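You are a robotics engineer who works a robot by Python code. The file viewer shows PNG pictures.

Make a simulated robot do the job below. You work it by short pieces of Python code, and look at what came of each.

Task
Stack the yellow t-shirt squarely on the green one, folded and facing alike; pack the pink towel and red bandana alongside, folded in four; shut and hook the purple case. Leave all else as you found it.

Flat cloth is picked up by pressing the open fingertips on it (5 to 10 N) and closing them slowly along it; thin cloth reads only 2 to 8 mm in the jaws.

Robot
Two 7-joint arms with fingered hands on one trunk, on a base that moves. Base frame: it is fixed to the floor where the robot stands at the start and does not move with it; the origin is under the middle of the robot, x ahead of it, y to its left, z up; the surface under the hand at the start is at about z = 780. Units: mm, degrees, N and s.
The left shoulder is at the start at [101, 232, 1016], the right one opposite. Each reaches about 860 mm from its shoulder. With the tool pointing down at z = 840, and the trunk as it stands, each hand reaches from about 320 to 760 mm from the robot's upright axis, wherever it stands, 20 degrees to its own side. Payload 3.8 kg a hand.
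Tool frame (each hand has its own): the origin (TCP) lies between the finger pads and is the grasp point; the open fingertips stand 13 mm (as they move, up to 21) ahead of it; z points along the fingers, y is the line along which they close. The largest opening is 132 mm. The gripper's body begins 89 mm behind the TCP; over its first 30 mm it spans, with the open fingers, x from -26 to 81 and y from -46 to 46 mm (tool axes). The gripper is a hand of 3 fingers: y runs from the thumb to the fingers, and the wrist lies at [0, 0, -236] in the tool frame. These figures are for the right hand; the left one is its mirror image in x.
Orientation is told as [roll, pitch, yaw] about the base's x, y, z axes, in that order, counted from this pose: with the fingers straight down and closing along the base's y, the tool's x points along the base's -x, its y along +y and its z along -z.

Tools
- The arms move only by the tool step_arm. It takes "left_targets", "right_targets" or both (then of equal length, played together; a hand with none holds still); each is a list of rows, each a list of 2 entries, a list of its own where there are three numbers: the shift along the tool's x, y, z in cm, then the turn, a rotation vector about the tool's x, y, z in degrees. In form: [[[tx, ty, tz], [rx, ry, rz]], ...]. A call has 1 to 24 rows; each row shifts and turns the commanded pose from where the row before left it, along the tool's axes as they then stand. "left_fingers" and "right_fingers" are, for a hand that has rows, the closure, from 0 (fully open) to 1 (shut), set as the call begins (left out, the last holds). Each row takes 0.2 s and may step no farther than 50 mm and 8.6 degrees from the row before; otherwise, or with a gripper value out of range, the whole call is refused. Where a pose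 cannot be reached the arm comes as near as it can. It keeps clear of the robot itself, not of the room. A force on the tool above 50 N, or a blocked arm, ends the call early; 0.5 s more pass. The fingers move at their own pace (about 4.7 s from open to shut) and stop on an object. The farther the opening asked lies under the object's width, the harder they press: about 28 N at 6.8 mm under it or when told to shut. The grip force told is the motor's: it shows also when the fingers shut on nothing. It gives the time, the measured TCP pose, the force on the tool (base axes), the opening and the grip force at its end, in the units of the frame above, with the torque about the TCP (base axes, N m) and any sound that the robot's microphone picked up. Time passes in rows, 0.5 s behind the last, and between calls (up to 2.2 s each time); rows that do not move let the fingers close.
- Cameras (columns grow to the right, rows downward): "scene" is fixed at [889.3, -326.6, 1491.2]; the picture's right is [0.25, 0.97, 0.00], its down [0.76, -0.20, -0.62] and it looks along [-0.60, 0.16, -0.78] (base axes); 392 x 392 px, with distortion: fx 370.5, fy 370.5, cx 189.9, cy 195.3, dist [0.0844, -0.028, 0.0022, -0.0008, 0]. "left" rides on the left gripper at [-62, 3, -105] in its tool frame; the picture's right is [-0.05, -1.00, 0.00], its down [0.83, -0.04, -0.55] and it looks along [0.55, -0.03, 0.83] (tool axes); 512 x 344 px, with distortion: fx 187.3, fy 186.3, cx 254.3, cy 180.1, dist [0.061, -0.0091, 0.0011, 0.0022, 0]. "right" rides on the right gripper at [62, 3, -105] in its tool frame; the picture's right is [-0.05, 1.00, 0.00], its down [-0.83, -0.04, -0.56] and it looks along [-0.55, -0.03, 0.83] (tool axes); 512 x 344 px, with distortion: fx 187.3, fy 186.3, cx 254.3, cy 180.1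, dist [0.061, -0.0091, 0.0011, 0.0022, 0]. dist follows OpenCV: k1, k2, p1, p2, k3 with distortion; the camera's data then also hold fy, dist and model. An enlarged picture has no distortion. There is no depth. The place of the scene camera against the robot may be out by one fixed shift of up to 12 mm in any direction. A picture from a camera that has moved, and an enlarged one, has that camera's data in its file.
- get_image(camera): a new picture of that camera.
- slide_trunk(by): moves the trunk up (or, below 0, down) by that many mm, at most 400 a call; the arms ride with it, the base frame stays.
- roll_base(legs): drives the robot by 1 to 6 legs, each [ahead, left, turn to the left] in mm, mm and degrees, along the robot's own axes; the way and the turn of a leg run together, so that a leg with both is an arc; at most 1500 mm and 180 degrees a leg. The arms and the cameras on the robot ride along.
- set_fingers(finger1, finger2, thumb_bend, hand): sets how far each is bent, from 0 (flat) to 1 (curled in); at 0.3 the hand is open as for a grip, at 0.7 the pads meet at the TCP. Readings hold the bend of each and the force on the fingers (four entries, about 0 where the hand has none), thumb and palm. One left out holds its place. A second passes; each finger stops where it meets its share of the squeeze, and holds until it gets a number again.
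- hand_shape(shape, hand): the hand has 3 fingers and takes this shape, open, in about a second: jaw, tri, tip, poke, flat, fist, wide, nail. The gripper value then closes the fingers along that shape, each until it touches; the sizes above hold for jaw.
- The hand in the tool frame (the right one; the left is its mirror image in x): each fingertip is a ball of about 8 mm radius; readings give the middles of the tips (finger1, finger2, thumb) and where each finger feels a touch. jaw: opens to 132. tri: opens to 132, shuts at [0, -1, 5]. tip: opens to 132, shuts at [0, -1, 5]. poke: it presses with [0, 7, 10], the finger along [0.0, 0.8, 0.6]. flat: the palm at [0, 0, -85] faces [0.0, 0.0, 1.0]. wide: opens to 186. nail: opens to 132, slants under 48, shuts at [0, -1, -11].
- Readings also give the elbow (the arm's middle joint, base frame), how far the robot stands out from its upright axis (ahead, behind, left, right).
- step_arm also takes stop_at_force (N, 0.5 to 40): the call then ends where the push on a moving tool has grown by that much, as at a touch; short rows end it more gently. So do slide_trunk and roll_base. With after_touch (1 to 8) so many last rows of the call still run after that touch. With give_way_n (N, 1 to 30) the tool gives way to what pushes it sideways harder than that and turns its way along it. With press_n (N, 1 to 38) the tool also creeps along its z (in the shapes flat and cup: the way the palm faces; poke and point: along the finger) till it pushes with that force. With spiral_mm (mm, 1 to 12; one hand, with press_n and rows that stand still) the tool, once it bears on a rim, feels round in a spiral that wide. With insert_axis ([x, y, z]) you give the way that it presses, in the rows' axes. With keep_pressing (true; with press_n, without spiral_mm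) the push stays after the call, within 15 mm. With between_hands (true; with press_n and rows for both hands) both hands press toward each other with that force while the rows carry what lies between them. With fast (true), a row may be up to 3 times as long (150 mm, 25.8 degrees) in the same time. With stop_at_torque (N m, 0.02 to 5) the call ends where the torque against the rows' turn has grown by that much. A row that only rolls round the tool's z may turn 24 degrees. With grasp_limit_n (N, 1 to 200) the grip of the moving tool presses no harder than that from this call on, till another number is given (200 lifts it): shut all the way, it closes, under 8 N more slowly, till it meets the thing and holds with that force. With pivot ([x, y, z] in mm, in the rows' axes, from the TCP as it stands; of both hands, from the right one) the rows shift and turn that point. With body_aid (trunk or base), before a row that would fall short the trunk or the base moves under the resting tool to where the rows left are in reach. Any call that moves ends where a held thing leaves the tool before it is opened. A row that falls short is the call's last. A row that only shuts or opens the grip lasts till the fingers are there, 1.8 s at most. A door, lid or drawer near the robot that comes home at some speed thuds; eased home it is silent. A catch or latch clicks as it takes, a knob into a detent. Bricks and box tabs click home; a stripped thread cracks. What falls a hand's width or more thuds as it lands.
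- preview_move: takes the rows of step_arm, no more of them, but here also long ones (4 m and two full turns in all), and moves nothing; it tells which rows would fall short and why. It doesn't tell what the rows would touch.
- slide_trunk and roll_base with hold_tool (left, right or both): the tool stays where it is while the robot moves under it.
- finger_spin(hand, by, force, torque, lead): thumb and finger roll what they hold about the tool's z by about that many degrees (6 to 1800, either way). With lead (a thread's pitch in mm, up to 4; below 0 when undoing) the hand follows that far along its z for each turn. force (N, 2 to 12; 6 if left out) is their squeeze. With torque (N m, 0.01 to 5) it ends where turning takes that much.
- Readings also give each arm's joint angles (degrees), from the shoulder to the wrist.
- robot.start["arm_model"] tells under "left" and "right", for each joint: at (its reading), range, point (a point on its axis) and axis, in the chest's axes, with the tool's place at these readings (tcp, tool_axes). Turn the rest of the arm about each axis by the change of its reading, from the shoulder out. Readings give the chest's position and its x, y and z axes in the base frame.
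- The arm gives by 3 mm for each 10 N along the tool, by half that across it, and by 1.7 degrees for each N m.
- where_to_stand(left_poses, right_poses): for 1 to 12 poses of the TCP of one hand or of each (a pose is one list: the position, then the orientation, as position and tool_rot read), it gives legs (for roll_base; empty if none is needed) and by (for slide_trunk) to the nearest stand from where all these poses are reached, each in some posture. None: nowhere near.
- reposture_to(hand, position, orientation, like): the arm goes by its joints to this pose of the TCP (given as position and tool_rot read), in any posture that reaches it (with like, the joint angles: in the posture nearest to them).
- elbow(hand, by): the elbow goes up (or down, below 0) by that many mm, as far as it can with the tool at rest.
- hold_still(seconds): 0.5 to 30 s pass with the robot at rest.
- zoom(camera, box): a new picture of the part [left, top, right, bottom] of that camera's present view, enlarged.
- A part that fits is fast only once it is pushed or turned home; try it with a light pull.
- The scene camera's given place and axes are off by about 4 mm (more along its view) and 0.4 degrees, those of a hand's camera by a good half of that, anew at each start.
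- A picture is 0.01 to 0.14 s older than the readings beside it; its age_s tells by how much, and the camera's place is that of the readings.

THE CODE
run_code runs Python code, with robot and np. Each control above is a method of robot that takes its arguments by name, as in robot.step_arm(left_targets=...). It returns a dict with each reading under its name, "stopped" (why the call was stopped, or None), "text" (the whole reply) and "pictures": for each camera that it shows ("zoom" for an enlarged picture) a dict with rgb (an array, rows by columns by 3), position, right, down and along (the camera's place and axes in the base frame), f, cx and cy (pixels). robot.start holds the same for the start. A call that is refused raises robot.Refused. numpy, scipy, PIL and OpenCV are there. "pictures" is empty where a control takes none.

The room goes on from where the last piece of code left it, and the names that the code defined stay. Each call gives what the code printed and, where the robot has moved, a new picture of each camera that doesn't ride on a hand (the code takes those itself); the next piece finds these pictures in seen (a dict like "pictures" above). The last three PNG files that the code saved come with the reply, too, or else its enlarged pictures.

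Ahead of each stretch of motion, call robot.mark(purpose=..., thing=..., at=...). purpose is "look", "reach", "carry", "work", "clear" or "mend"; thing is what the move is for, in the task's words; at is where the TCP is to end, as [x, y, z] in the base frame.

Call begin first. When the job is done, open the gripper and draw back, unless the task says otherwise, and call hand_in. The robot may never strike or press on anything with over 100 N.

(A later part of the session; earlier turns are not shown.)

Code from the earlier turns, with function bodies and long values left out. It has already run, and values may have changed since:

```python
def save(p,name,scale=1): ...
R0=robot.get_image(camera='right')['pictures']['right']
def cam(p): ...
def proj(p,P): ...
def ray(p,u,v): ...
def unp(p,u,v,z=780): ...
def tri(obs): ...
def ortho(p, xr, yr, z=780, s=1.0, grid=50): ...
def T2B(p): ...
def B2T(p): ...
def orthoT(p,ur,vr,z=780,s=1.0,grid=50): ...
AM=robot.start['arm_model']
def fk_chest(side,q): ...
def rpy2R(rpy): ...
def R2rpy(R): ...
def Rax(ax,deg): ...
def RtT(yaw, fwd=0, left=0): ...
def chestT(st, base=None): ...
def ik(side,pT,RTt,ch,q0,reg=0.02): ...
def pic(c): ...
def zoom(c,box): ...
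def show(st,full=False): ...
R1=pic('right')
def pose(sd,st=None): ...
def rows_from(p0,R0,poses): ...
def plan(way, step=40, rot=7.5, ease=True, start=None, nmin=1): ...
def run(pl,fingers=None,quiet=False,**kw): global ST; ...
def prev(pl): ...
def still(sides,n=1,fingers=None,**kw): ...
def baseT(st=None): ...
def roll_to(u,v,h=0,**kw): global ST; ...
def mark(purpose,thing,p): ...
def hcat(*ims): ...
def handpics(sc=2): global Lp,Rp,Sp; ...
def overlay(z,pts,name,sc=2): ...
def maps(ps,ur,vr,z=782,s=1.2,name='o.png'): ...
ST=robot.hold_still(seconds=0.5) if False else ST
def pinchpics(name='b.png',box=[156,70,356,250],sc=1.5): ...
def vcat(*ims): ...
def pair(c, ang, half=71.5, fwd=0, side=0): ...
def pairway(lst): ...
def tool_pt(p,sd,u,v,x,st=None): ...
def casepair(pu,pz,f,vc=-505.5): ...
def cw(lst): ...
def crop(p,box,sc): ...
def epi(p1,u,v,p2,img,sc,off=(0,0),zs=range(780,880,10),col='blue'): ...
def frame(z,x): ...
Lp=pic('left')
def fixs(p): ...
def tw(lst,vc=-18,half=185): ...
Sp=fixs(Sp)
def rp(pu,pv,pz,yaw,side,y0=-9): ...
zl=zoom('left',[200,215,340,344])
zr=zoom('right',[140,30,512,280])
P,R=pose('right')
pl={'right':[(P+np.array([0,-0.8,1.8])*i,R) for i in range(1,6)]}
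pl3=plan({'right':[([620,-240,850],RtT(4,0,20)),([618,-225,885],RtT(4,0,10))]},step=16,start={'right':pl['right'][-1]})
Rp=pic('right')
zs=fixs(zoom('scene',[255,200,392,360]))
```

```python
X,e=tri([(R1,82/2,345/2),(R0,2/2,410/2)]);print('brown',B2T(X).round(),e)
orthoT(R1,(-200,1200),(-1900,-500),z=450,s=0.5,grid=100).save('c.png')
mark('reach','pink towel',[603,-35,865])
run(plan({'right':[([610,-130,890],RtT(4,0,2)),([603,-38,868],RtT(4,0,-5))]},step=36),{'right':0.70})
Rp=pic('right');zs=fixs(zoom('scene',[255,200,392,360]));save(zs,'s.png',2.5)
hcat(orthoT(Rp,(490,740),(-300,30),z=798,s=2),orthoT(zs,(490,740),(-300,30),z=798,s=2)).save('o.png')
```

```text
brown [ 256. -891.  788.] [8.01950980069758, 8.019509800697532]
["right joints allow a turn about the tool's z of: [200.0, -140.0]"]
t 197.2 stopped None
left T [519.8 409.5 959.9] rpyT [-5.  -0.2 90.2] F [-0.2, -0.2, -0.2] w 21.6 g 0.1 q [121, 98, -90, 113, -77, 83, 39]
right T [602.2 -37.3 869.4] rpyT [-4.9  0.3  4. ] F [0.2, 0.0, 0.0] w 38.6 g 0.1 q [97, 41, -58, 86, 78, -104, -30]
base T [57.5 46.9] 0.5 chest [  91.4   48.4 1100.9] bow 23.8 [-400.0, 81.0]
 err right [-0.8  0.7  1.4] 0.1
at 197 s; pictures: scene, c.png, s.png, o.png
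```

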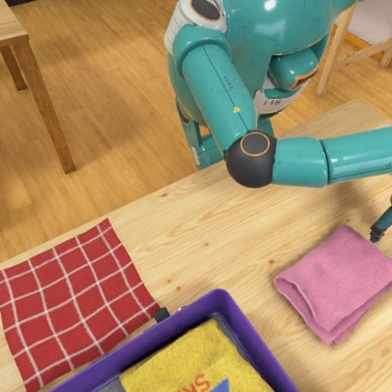

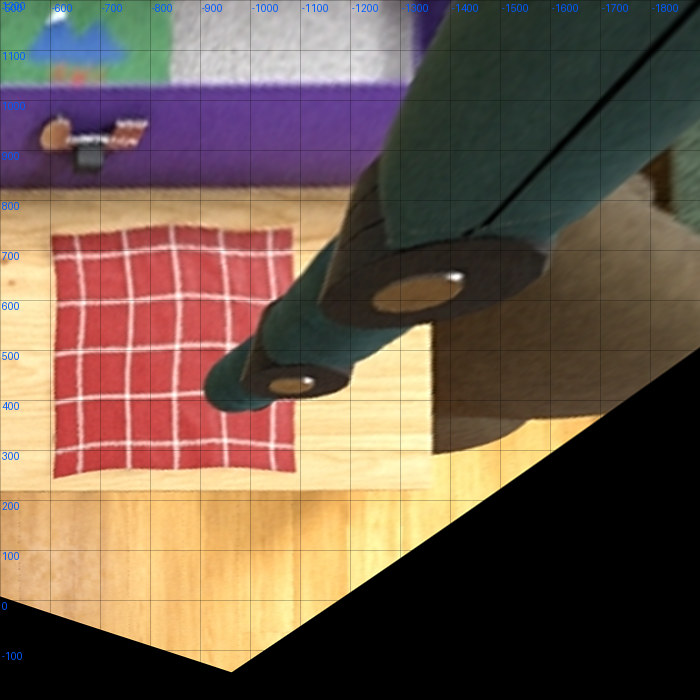

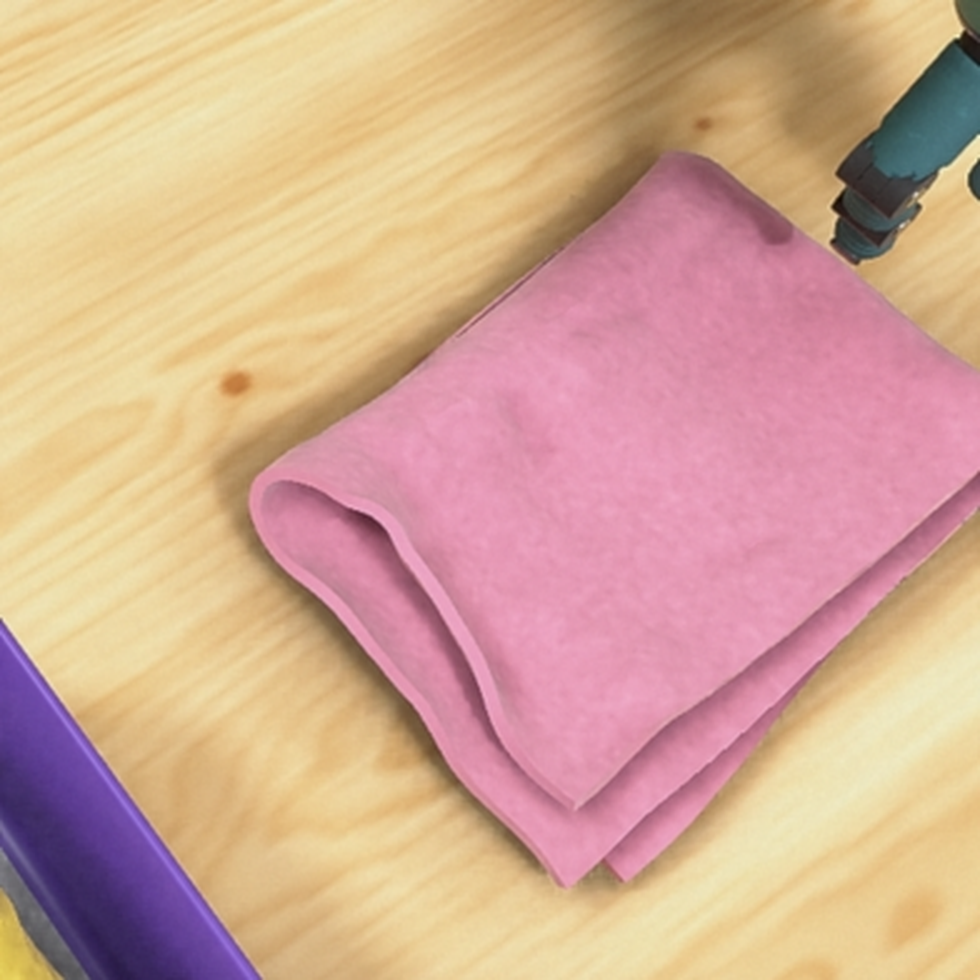

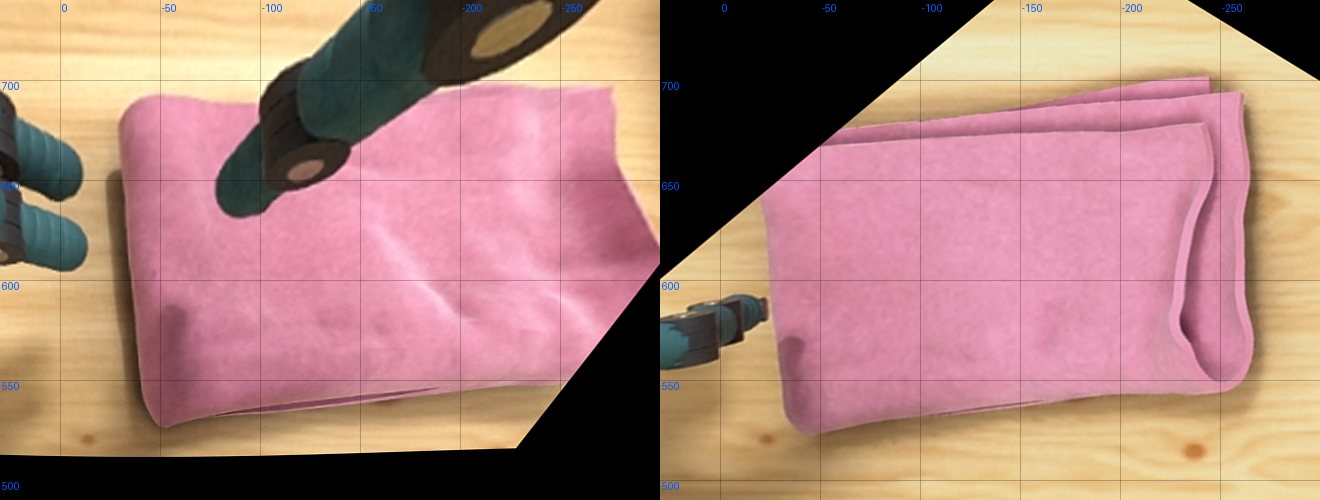

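```python
import inspect
handpics()
show(ST)
save(Sp,'s.png',2)
```

```text
t 197.2 stopped None
left T [519.8 409.5 959.9] rpyT [-5.  -0.2 90.2] F [-0.2, -0.2, -0.2] w 21.6 g 0.1 q [121, 98, -90, 113, -77, 83, 39]
right T [602.2 -37.3 869.4] rpyT [-4.9  0.3  4. ] F [0.2, 0.0, 0.0] w 38.6 g 0.1 q [97, 41, -58, 86, 78, -104, -30]
base T [57.5 46.9] 0.5 chest [  91.4   48.4 1100.9] bow 23.8 [-400.0, 81.0]
at 197 s; pictures: l.png, r.png, s.png
```

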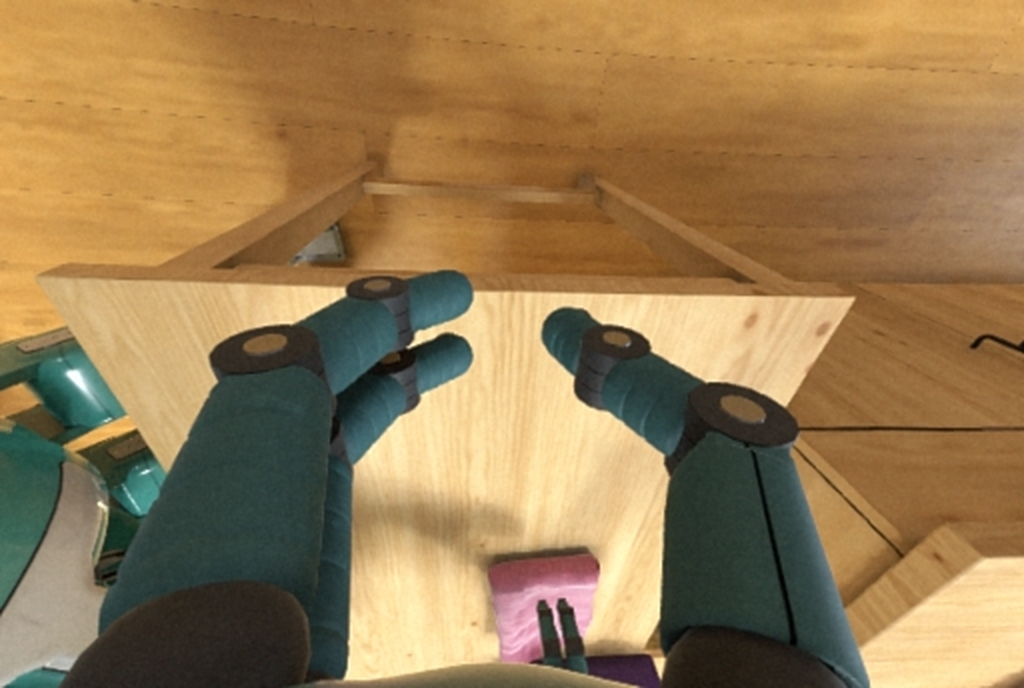

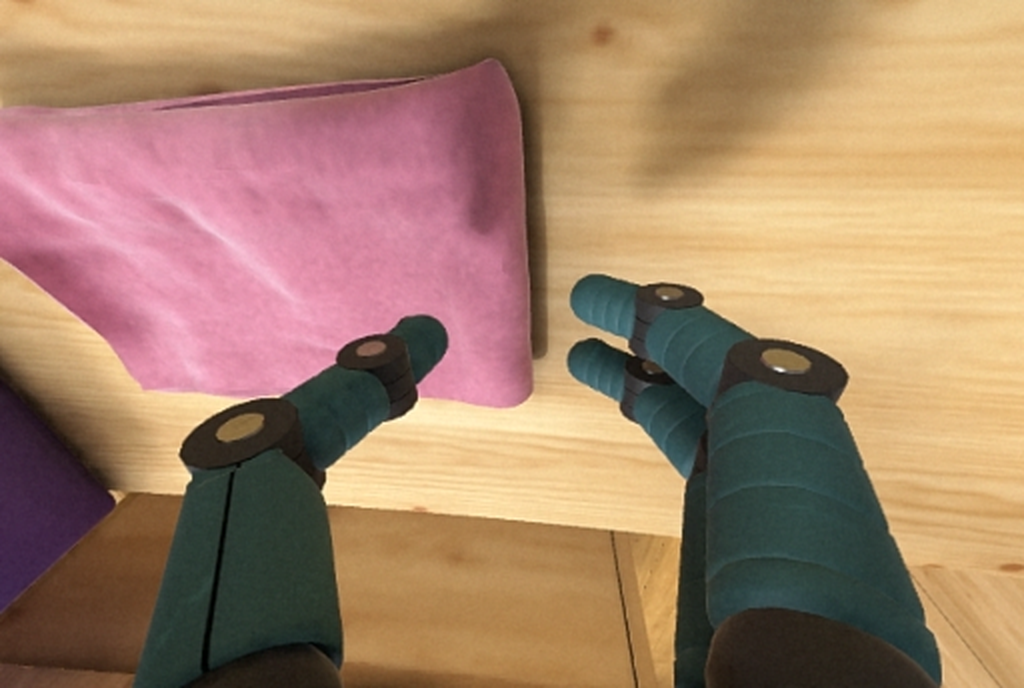

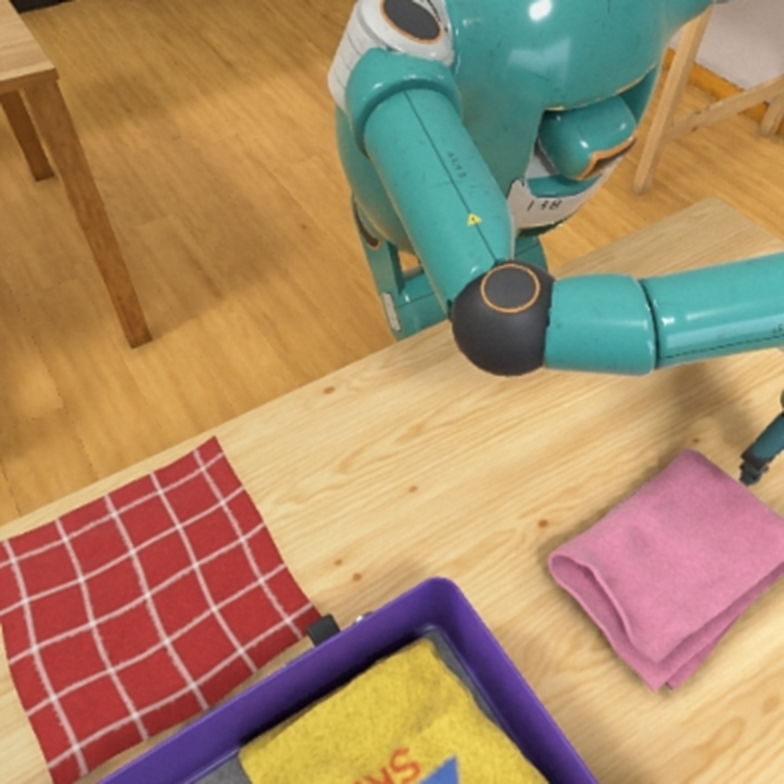

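```python
a=orthoT(Rp,(480,740),(-300,20),z=795,s=2.2,grid=20)
b=orthoT(fixs(Sp),(480,740),(-300,20),z=795,s=2.2,grid=20)
hcat(a,b).save('o.png')
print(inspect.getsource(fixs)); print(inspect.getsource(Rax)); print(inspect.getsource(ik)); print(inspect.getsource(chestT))
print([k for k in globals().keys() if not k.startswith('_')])
```

```text
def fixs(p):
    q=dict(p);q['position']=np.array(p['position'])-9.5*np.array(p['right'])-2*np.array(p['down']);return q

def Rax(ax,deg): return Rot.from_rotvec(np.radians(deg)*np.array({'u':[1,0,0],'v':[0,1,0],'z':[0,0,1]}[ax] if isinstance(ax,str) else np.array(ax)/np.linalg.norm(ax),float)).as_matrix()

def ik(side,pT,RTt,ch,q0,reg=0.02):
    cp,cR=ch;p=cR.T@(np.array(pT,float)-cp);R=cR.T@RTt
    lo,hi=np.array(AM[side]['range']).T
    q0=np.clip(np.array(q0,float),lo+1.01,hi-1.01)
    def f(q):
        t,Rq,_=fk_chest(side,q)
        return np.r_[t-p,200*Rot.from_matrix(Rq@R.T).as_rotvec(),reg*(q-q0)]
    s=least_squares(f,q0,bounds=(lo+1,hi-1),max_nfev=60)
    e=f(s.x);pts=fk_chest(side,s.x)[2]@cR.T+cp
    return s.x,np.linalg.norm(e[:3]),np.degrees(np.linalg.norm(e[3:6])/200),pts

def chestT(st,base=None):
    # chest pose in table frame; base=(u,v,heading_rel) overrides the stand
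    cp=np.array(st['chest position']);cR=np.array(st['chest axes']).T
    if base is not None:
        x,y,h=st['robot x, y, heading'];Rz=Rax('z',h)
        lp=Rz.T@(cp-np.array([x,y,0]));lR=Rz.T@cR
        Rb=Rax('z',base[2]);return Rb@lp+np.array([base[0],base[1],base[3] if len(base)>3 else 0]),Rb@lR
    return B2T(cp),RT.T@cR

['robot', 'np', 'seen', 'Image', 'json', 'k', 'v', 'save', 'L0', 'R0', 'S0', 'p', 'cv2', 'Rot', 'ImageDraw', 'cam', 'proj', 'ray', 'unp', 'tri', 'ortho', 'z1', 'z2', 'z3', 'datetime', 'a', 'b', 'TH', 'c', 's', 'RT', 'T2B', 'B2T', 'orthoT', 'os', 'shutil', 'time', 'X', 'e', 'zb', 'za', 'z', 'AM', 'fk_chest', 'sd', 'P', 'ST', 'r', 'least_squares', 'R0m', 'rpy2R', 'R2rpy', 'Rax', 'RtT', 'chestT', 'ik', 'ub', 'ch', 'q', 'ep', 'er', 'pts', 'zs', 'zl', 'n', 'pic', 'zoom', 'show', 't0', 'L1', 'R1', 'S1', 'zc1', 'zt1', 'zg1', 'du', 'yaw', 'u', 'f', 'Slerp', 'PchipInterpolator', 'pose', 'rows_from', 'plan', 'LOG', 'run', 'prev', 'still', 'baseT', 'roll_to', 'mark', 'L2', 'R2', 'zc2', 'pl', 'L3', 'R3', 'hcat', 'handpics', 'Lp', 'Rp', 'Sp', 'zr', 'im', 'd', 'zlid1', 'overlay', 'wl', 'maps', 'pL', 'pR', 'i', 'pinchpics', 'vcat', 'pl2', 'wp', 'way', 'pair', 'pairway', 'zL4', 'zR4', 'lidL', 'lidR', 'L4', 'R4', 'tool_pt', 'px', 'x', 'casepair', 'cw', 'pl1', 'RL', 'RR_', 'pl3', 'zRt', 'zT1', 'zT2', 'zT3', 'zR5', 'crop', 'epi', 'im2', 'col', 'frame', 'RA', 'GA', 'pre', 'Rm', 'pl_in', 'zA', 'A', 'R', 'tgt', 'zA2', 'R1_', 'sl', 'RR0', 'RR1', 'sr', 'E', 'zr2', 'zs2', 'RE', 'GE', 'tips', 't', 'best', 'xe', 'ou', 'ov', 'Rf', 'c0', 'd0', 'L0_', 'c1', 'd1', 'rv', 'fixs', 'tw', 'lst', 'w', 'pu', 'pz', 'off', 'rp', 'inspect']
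at 197 s; pictures: o.png
```

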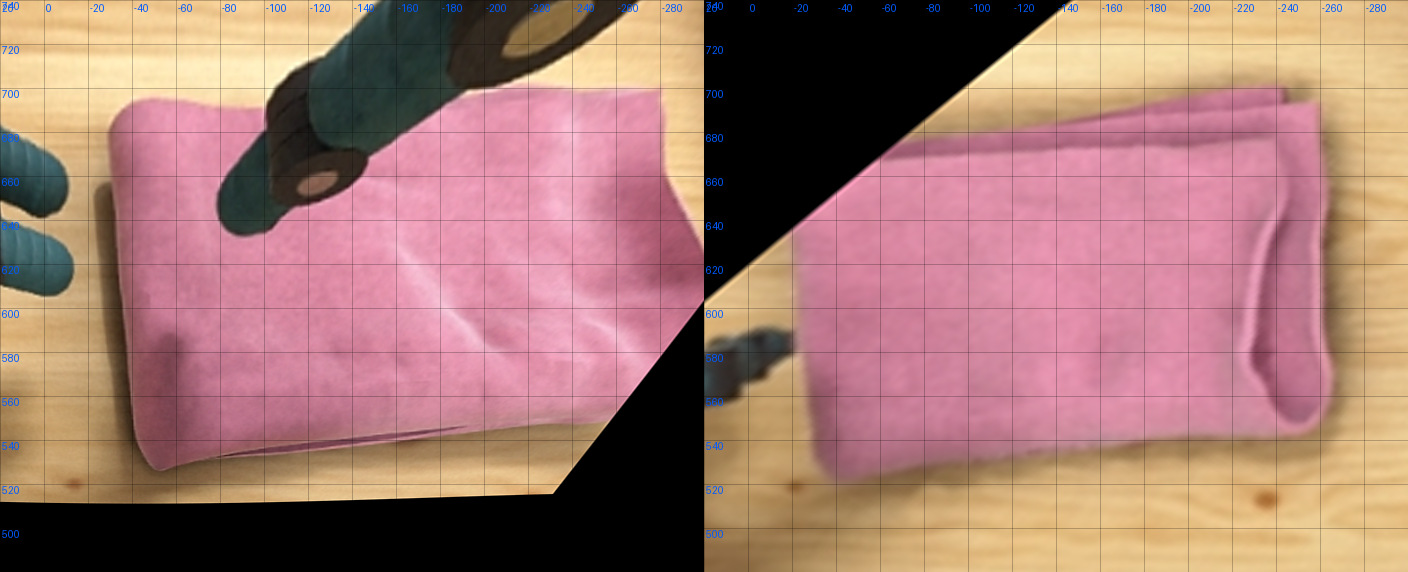

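```python
mark('reach','pink towel',(607,-46,800))
R=RtT(4,0,-5)
run(plan({'right':[((607,-46,818),R)]},step=25))
still(['right'],n=5,press_n=8)
z=zoom('right',[156,70,356,250]);save(z,'b.png',1.5)
```

```text
["right joints allow a turn about the tool's z of: [210.0, -140.0]"]
t 198.3 stopped None
left T [519.8 409.5 960. ] rpyT [-5.1 -0.2 90.2] F [-0.4, -0.2, -0.2] w 21.6 g 0.0 q [121, 98, -90, 113, -77, 83, 39]
right T [607.3 -46.8 817.3] rpyT [-4.8  0.3  3.9] F [0.0, 0.1, 0.0] w 38.6 g 0.0 q [94, 41, -61, 85, 75, -98, -32]
base T [57.5 46.9] 0.5 chest [  91.5   48.3 1100.8] bow 23.8 [-400.0, 81.0]
 err right [ 0.3 -0.8 -0.7] 0.2
["right joints allow a turn about the tool's z of: [210.0, -140.0]"]
t 199.8 stopped None
left T [519.5 409.5 959.8] rpyT [-5.1 -0.2 90.2] F [-0.2, -0.2, -0.2] w 21.6 g 0.0 q [121, 98, -90, 113, -77, 83, 39]
right T [607.2 -47.4 805.4] rpyT [-4.9  0.2  3.9] F [-0.1, 0.5, 4.4] w 39.2 g 0.1 q [93, 40, -62, 84, 74, -97, -32]
base T [57.5 46.9] 0.5 chest [  91.1   48.4 1100.9] bow 23.8 [-400.0, 81.0]
 err right [ -0.1  -0.6 -11.9] 0.1
at 200 s; pictures: scene, b.png
```

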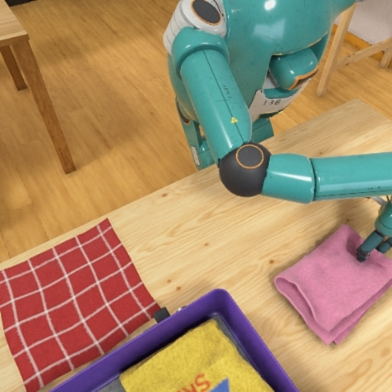

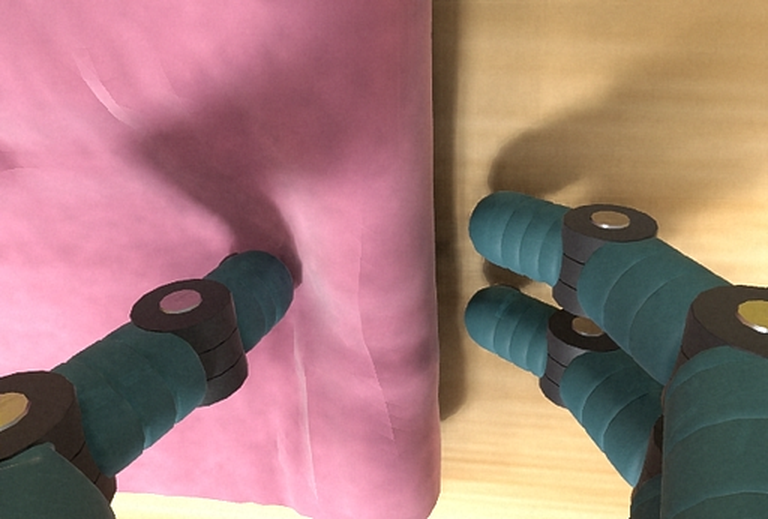

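```python
mark('work','pink towel',(607,-47,802))
still(['right'],n=3,press_n=8)
still(['right'],n=7,fingers={'right':1},press_n=8)
z=zoom('right',[156,70,356,250]);save(z,'b.png',1.5)
```

```text
["right joints allow a turn about the tool's z of: [210.0, -140.0]"]
t 200.6 stopped None
left T [519.2 409.6 960. ] rpyT [-5.1 -0.2 90.2] F [-0.6, 0.0, -0.1] w 21.6 g 0.0 q [121, 98, -90, 113, -77, 83, 39]
right T [607.2 -47.5 804.6] rpyT [-5.   0.2  3.9] F [-0.7, 1.0, 7.2] w 38.6 g 0.0 q [92, 40, -62, 84, 74, -97, -32]
base T [57.5 46.9] 0.5 chest [  90.7   48.5 1101. ] bow 23.8 [-400.0, 81.0]
 err right [ 0.1 -0.1 -0.8] 0.1
["right joints allow a turn about the tool's z of: [210.0, -140.0]"]
t 204.0 stopped None
left T [519.3 409.2 960.1] rpyT [-5.1 -0.2 90.2] F [-0.4, -0.1, -0.1] w 21.6 g 0.1 q [121, 98, -90, 113, -77, 83, 39]
right T [607.8 -48.8 803.8] rpyT [-5.2  0.2  3.8] F [1.2, -2.9, 8.2] w 12.3 g 28.2 q [92, 40, -62, 84, 74, -97, -32]
base T [57.5 46.9] 0.5 chest [  90.8   48.1 1101. ] bow 23.8 [-400.0, 81.0]
 err right [ 0.5 -1.3 -0.8] 0.2
at 204 s; pictures: scene, b.png
```

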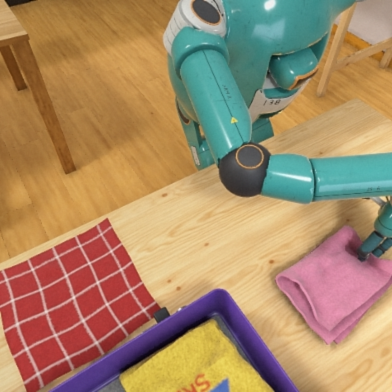

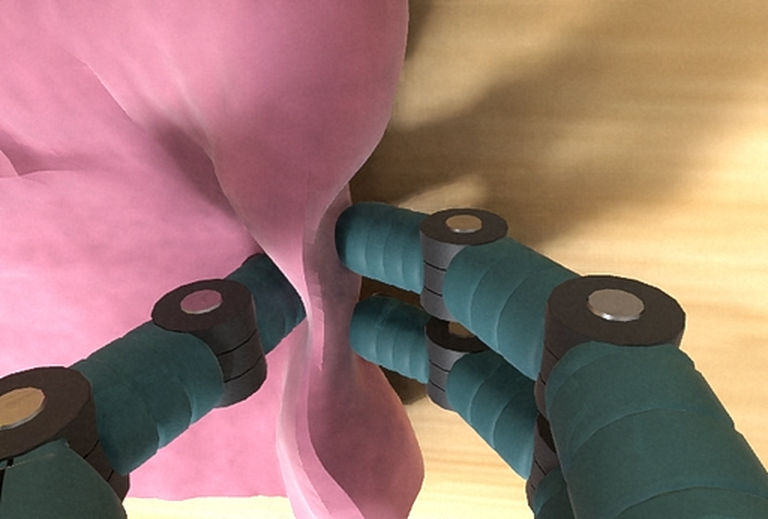

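```python
print(AM['right']['range'])
way=[((609,-58,850),RtT(4,0,-6)),((613,-95,925),RtT(3,0,-6)),((619,-145,985),RtT(2,0,-4)),((624,-160,1050),RtT(0,0,0)),((627,-160,1125),RtT(0,0,8))]
pl=plan({'right':way},step=30)
prev(pl)
ch=chestT(ST);q=ST['right_joint angles']
for p,R in pl['right']:
    q,ep,er,pts=ik('right',p,R,ch,q);print(p.round(),q.round(),round(ep,1),round(er,1),pts[3].round())
```

```text
[[-66.0, 170.0], [-23.0, 147.0], [-147.0, 147.0], [2.0, 144.0], [-164.0, 164.0], [-115.0, 115.0], [-172.0, 172.0]]
13 rows: every row is in reach
right fingertips at the last pose, as now bent (base frame): [[637.0, 26.0, 1117.0], [660.0, 33.0, 1117.0], [655.0, 8.0, 1114.0]]
[608. -51. 818.] [ 94.  41. -61.  85.  75. -99. -32.] 0.0 0.0 [ 442. -277. 1039.]
[609. -57. 847.] [  96.   42.  -60.   85.   77. -102.  -32.] 0.0 0.0 [ 444. -281. 1054.]
[610. -67. 874.] [  98.   44.  -59.   86.   79. -104.  -33.] 0.0 0.0 [ 444. -287. 1068.]
[611. -80. 901.] [  99.   46.  -57.   87.   81. -106.  -33.] 0.0 0.0 [ 442. -296. 1081.]
[613. -95. 926.] [ 101.   49.  -56.   87.   83. -108.  -35.] 0.0 0.0 [ 440. -305. 1094.]
[ 615. -115.  948.] [ 102.   52.  -54.   87.   84. -110.  -36.] 0.0 0.0 [ 434. -319. 1105.]
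[ 617. -136.  970.] [ 103.   54.  -53.   86.   86. -111.  -39.] 0.0 0.0 [ 428. -331. 1116.]
[ 620. -148.  994.] [ 104.   56.  -51.   84.   88. -113.  -40.] 0.0 0.0 [ 425. -337. 1128.]
[ 622. -157. 1023.] [ 107.   57.  -51.   82.   90. -114.  -42.] 0.0 0.0 [ 422. -340. 1143.]
[ 624. -160. 1052.] [ 111.   59.  -53.   79.   94. -114.  -43.] 0.0 0.0 [ 419. -340. 1165.]
[ 626. -160. 1081.] [ 115.   60.  -54.   75.   97. -114.  -44.] 0.0 0.0 [ 415. -339. 1183.]
[ 627. -160. 1110.] [ 119.   60.  -56.   71.  101. -114.  -46.] 0.0 0.0 [ 411. -336. 1201.]
[ 627. -160. 1125.] [ 121.   60.  -57.   68.  103. -114.  -48.] 0.0 0.0 [ 409. -334. 1211.]
at 204 s; pictures: scene
```

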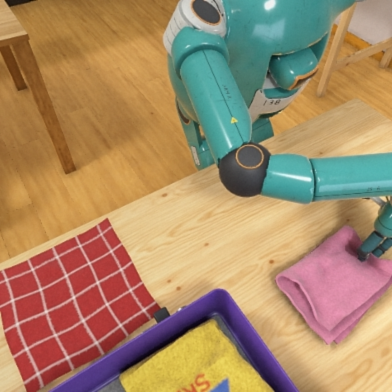

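```python
mark('carry','pink towel',(627,-160,1130))
way=[((609,-58,850),RtT(4,0,-6)),((613,-95,925),RtT(3,0,-4)),((619,-145,985),RtT(2,0,0)),((624,-160,1050),RtT(0,0,6)),((627,-160,1130),RtT(0,0,14))]
run(plan({'right':way},step=26))
handpics()
save(Sp,'s.png',2)
```

```text
["right joints allow a turn about the tool's z of: [230.0, -120.0]"]
t 207.5 stopped None
left T [519.7 409.4 959.8] rpyT [-5.1 -0.2 90.2] F [0.0, -0.1, -0.6] w 21.6 g 0.0 q [121, 98, -90, 113, -77, 83, 39]
right T [ 629.1 -161.  1125.5] rpyT [14.   0.2  0.5] F [0.4, 0.0, -1.2] w 10.6 g 27.9 q [123, 64, -63, 68, 111, -108, -50]
base T [57.5 46.9] 0.5 chest [  91.2   48.3 1101.3] bow 23.8 [-400.0, 81.0]
 err right [ 2.1 -1.  -4.5] 0.5
at 208 s; pictures: scene, l.png, r.png, s.png
```

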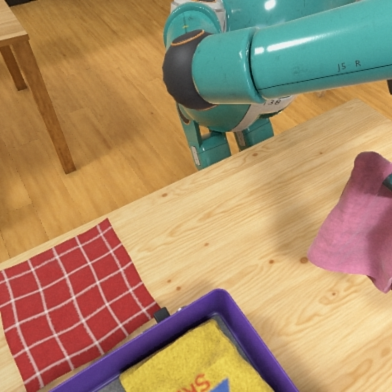

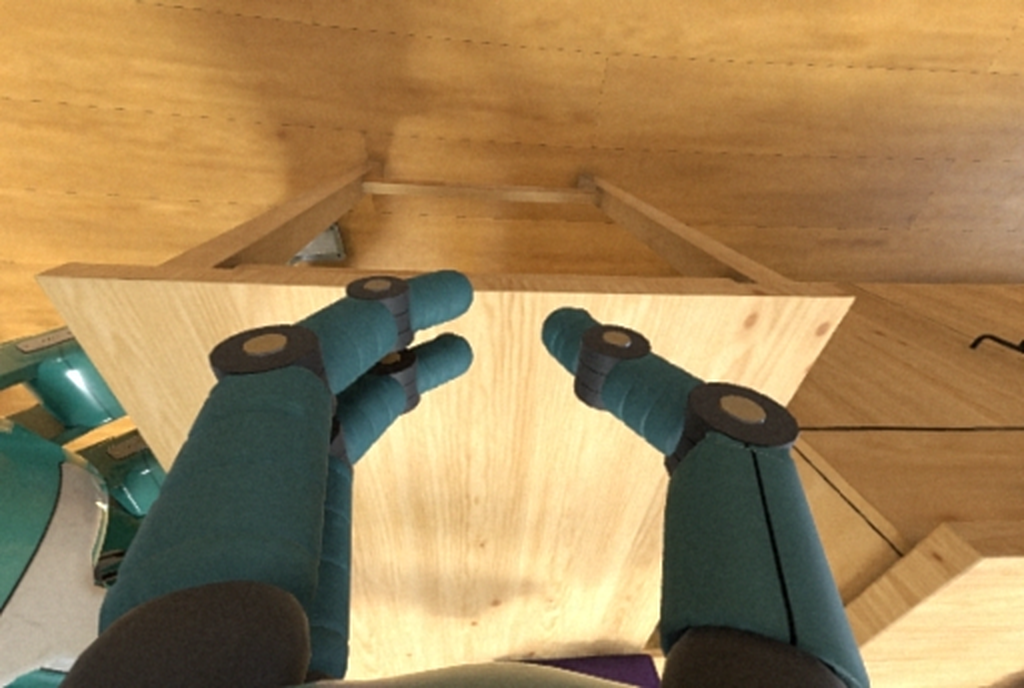

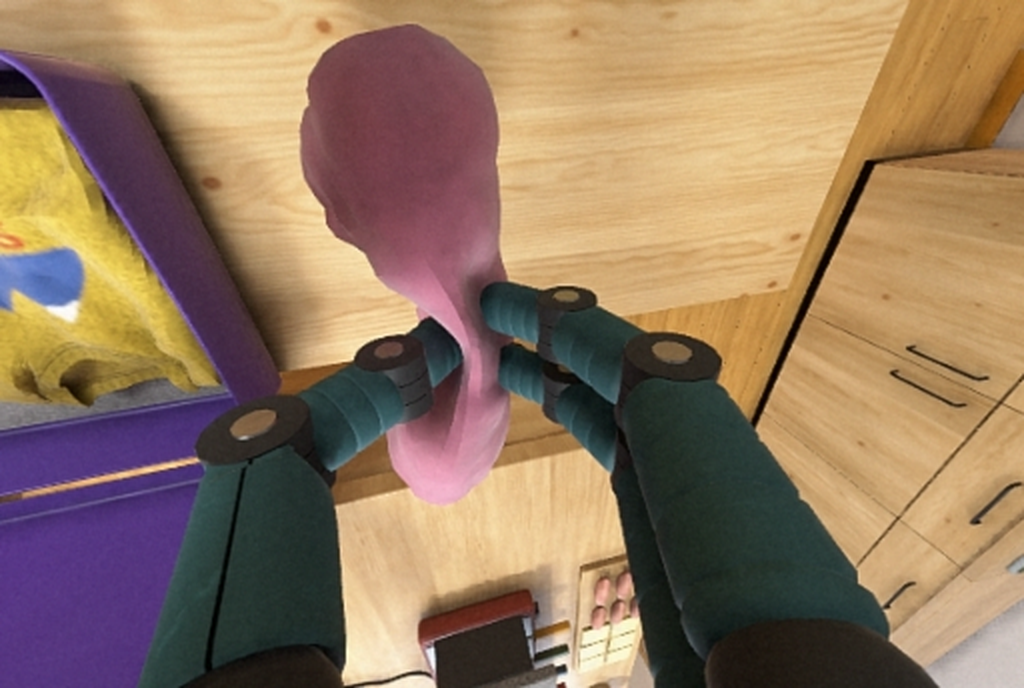

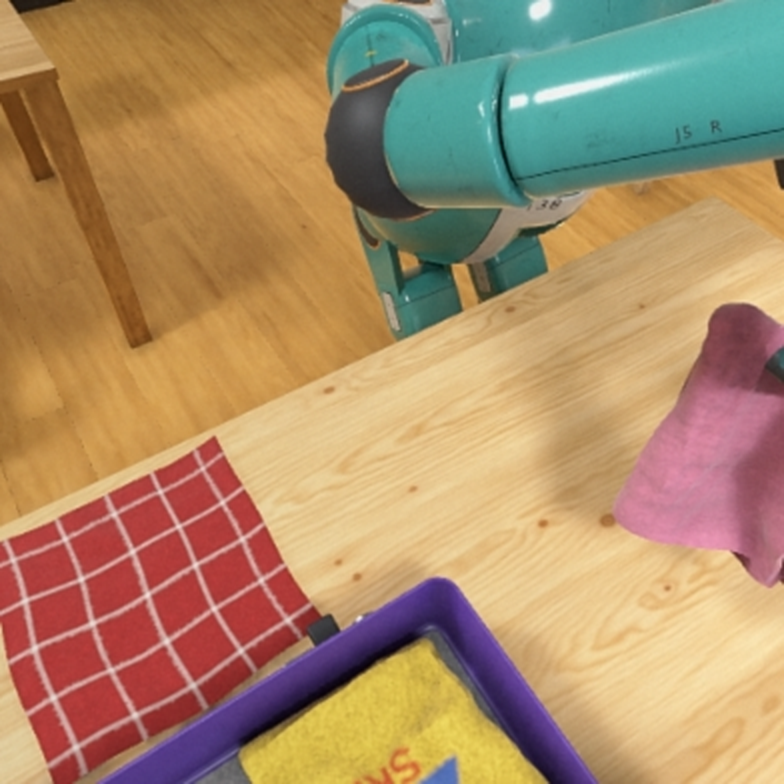

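```python
def hitT(p,x,y,axis,val):
    a=B2T(unp(p,x,y,700));c=B2T(np.array(p['position'],float));d=a-c;t=(val-c[axis])/d[axis];return c+t*d
S=fixs(Sp)
for px in [(309,260),(330,271),(365,275),(388,291)]:
    print(px,[hitT(S,*px,1,v).round() for v in (-160,-190,-220)])
z=zoom('scene',[292,140,392,300]);save(z,'b.png',1.2)
a=orthoT(Rp,(500,880),(-620,-100),z=830,s=1.6,grid=50);a.save('o.png')
```

```text
(309, 260) [array([ 548., -160.,  785.]), array([ 563., -190.,  836.]), array([ 577., -220.,  886.])]
(330, 271) [array([ 596., -160.,  816.]), array([ 607., -190.,  864.]), array([ 618., -220.,  913.])]
(365, 275) [array([ 649., -160.,  890.]), array([ 656., -190.,  933.]), array([ 663., -220.,  976.])]
(388, 291) [array([ 690., -160.,  904.]), array([ 694., -190.,  946.]), array([ 699., -220.,  988.])]
at 210 s; pictures: b.png, o.png
```

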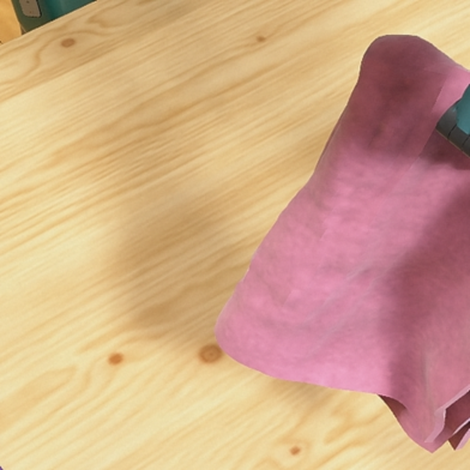

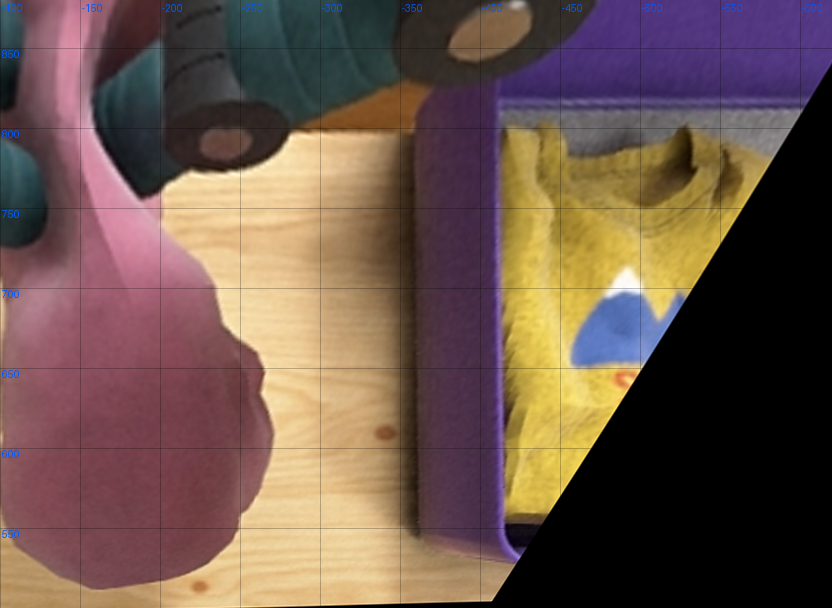

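```python
mark('carry','pink towel',(629,-810,1126))
roll_to(58,-605,0.5)
handpics()
save(Sp,'s.png',2)
```

```text
t 215.8 stopped None
left T [ 519.4 -239.8  960.1] rpyT [-5.1 -0.2 89.5] F [-0.5, -0.1, 0.2] w 21.6 g 0.0 q [121, 98, -90, 113, -77, 83, 39]
right T [ 621.3 -812.2 1125.4] rpyT [14.   0.2 -0.2] F [0.0, -0.2, -0.8] w 10.6 g 28.1 q [123, 64, -63, 68, 111, -108, -50]
base T [  48.7 -595.5] -0.6 chest [  86.3 -595.7 1101.4] bow 23.8 [-400.0, 81.0]
at 216 s; pictures: scene, l.png, r.png, s.png
```

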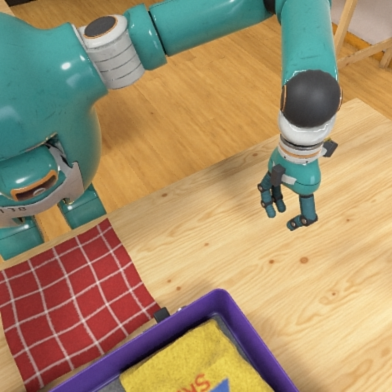

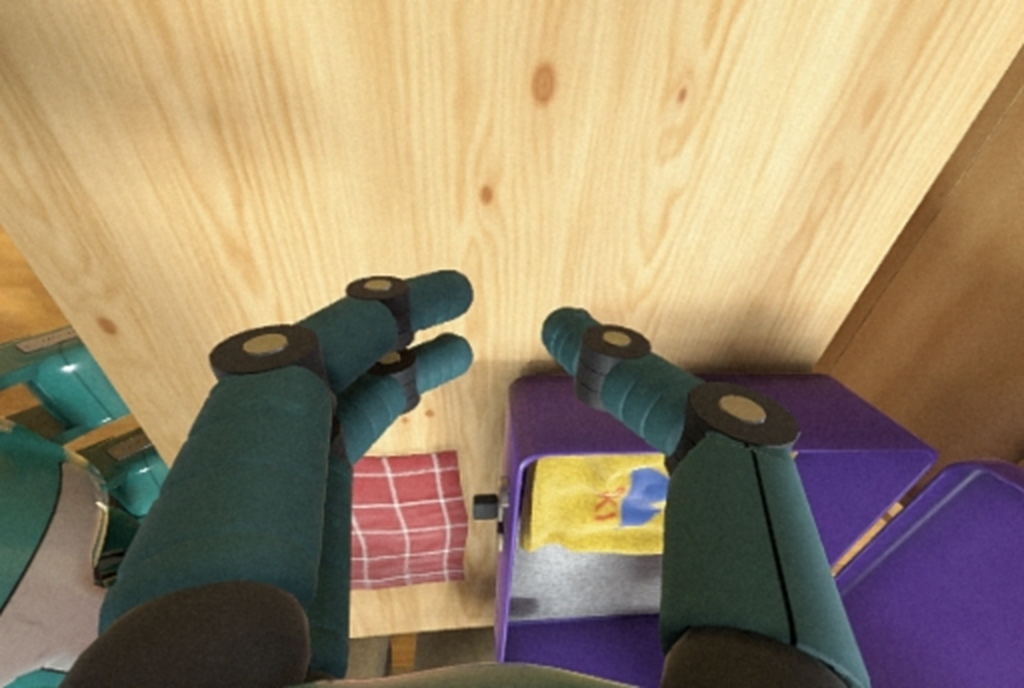

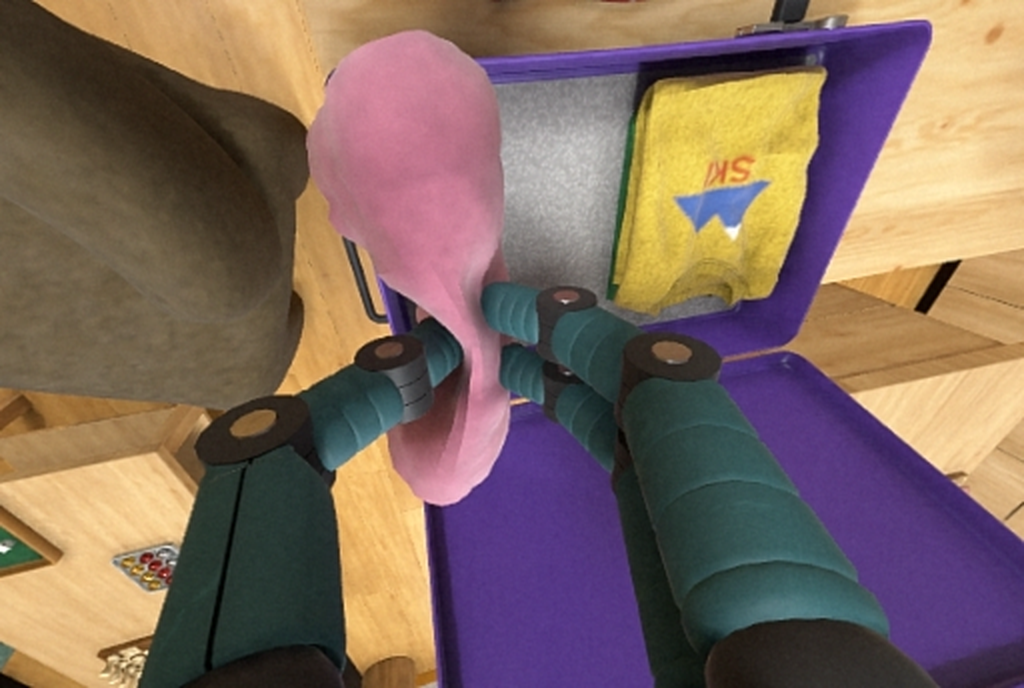

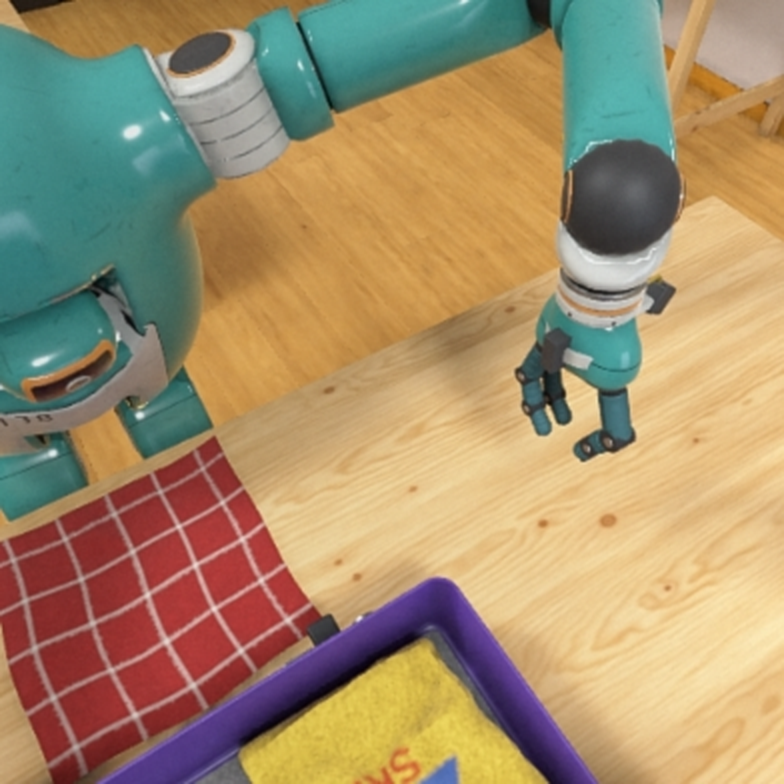

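```python
Rcase=Rp;Lcase=Lp
a=orthoT(Rp,(480,900),(-920,-360),z=880,s=1.25,grid=50);b=orthoT(Rp,(480,900),(-920,-360),z=787,s=1.25,grid=50)
hcat(a,b).save('o.png')
zl=zoom('left',[226,210,376,344]);save(zl,'b.png',1.3)
```

```text
at 217 s; pictures: o.png, b.png
```

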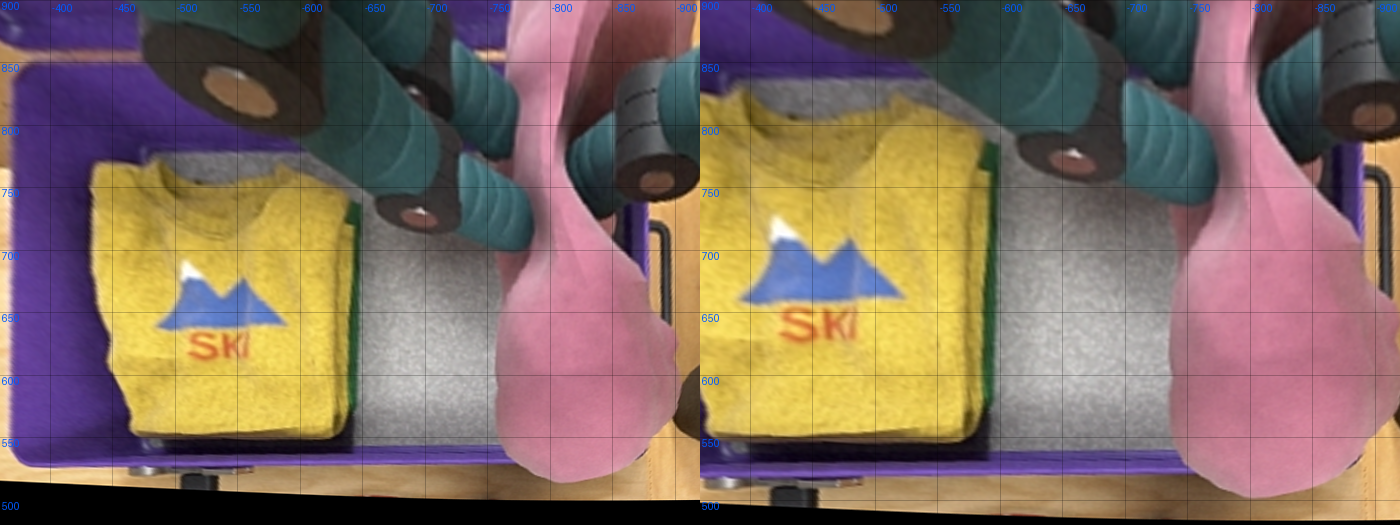

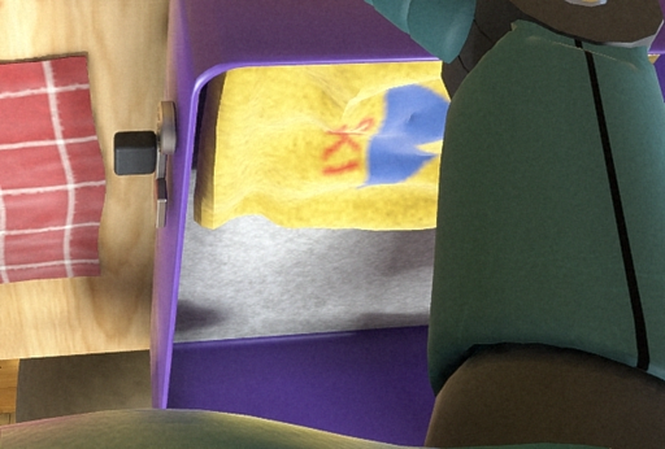

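```python
mark('carry','pink towel',(630,-785,1040))
way=[((636,-778,1115),RtT(0,0,10)),((636,-772,1075),RtT(0,0,5)),((630,-785,1040),RtT(0,0,2))]
run(plan({'right':way},step=18))
handpics()
zl=zoom('left',[226,210,376,344]);save(zl,'l.png',1.3)
```

```text
["right joints allow a turn about the tool's z of: [220.0, -120.0]"]
t 219.2 stopped None
left T [ 519.2 -238.9  959.8] rpyT [-5.  -0.2 89.5] F [-0.2, 0.1, -0.4] w 21.6 g 0.0 q [120, 98, -91, 113, -77, 82, 39]
right T [ 629.4 -783.8 1039.6] rpyT [ 2.   0.2 -0.1] F [0.0, 0.1, -0.7] w 10.6 g 27.9 q [119, 59, -68, 76, 102, -104, -44]
base T [  48.7 -595.2] -0.6 chest [  86.  -594.7 1102.7] bow 23.6 [-400.0, 81.0]
 err right [-0.6  1.2 -0.4] 0.2
at 220 s; pictures: scene, r.png, l.png
```

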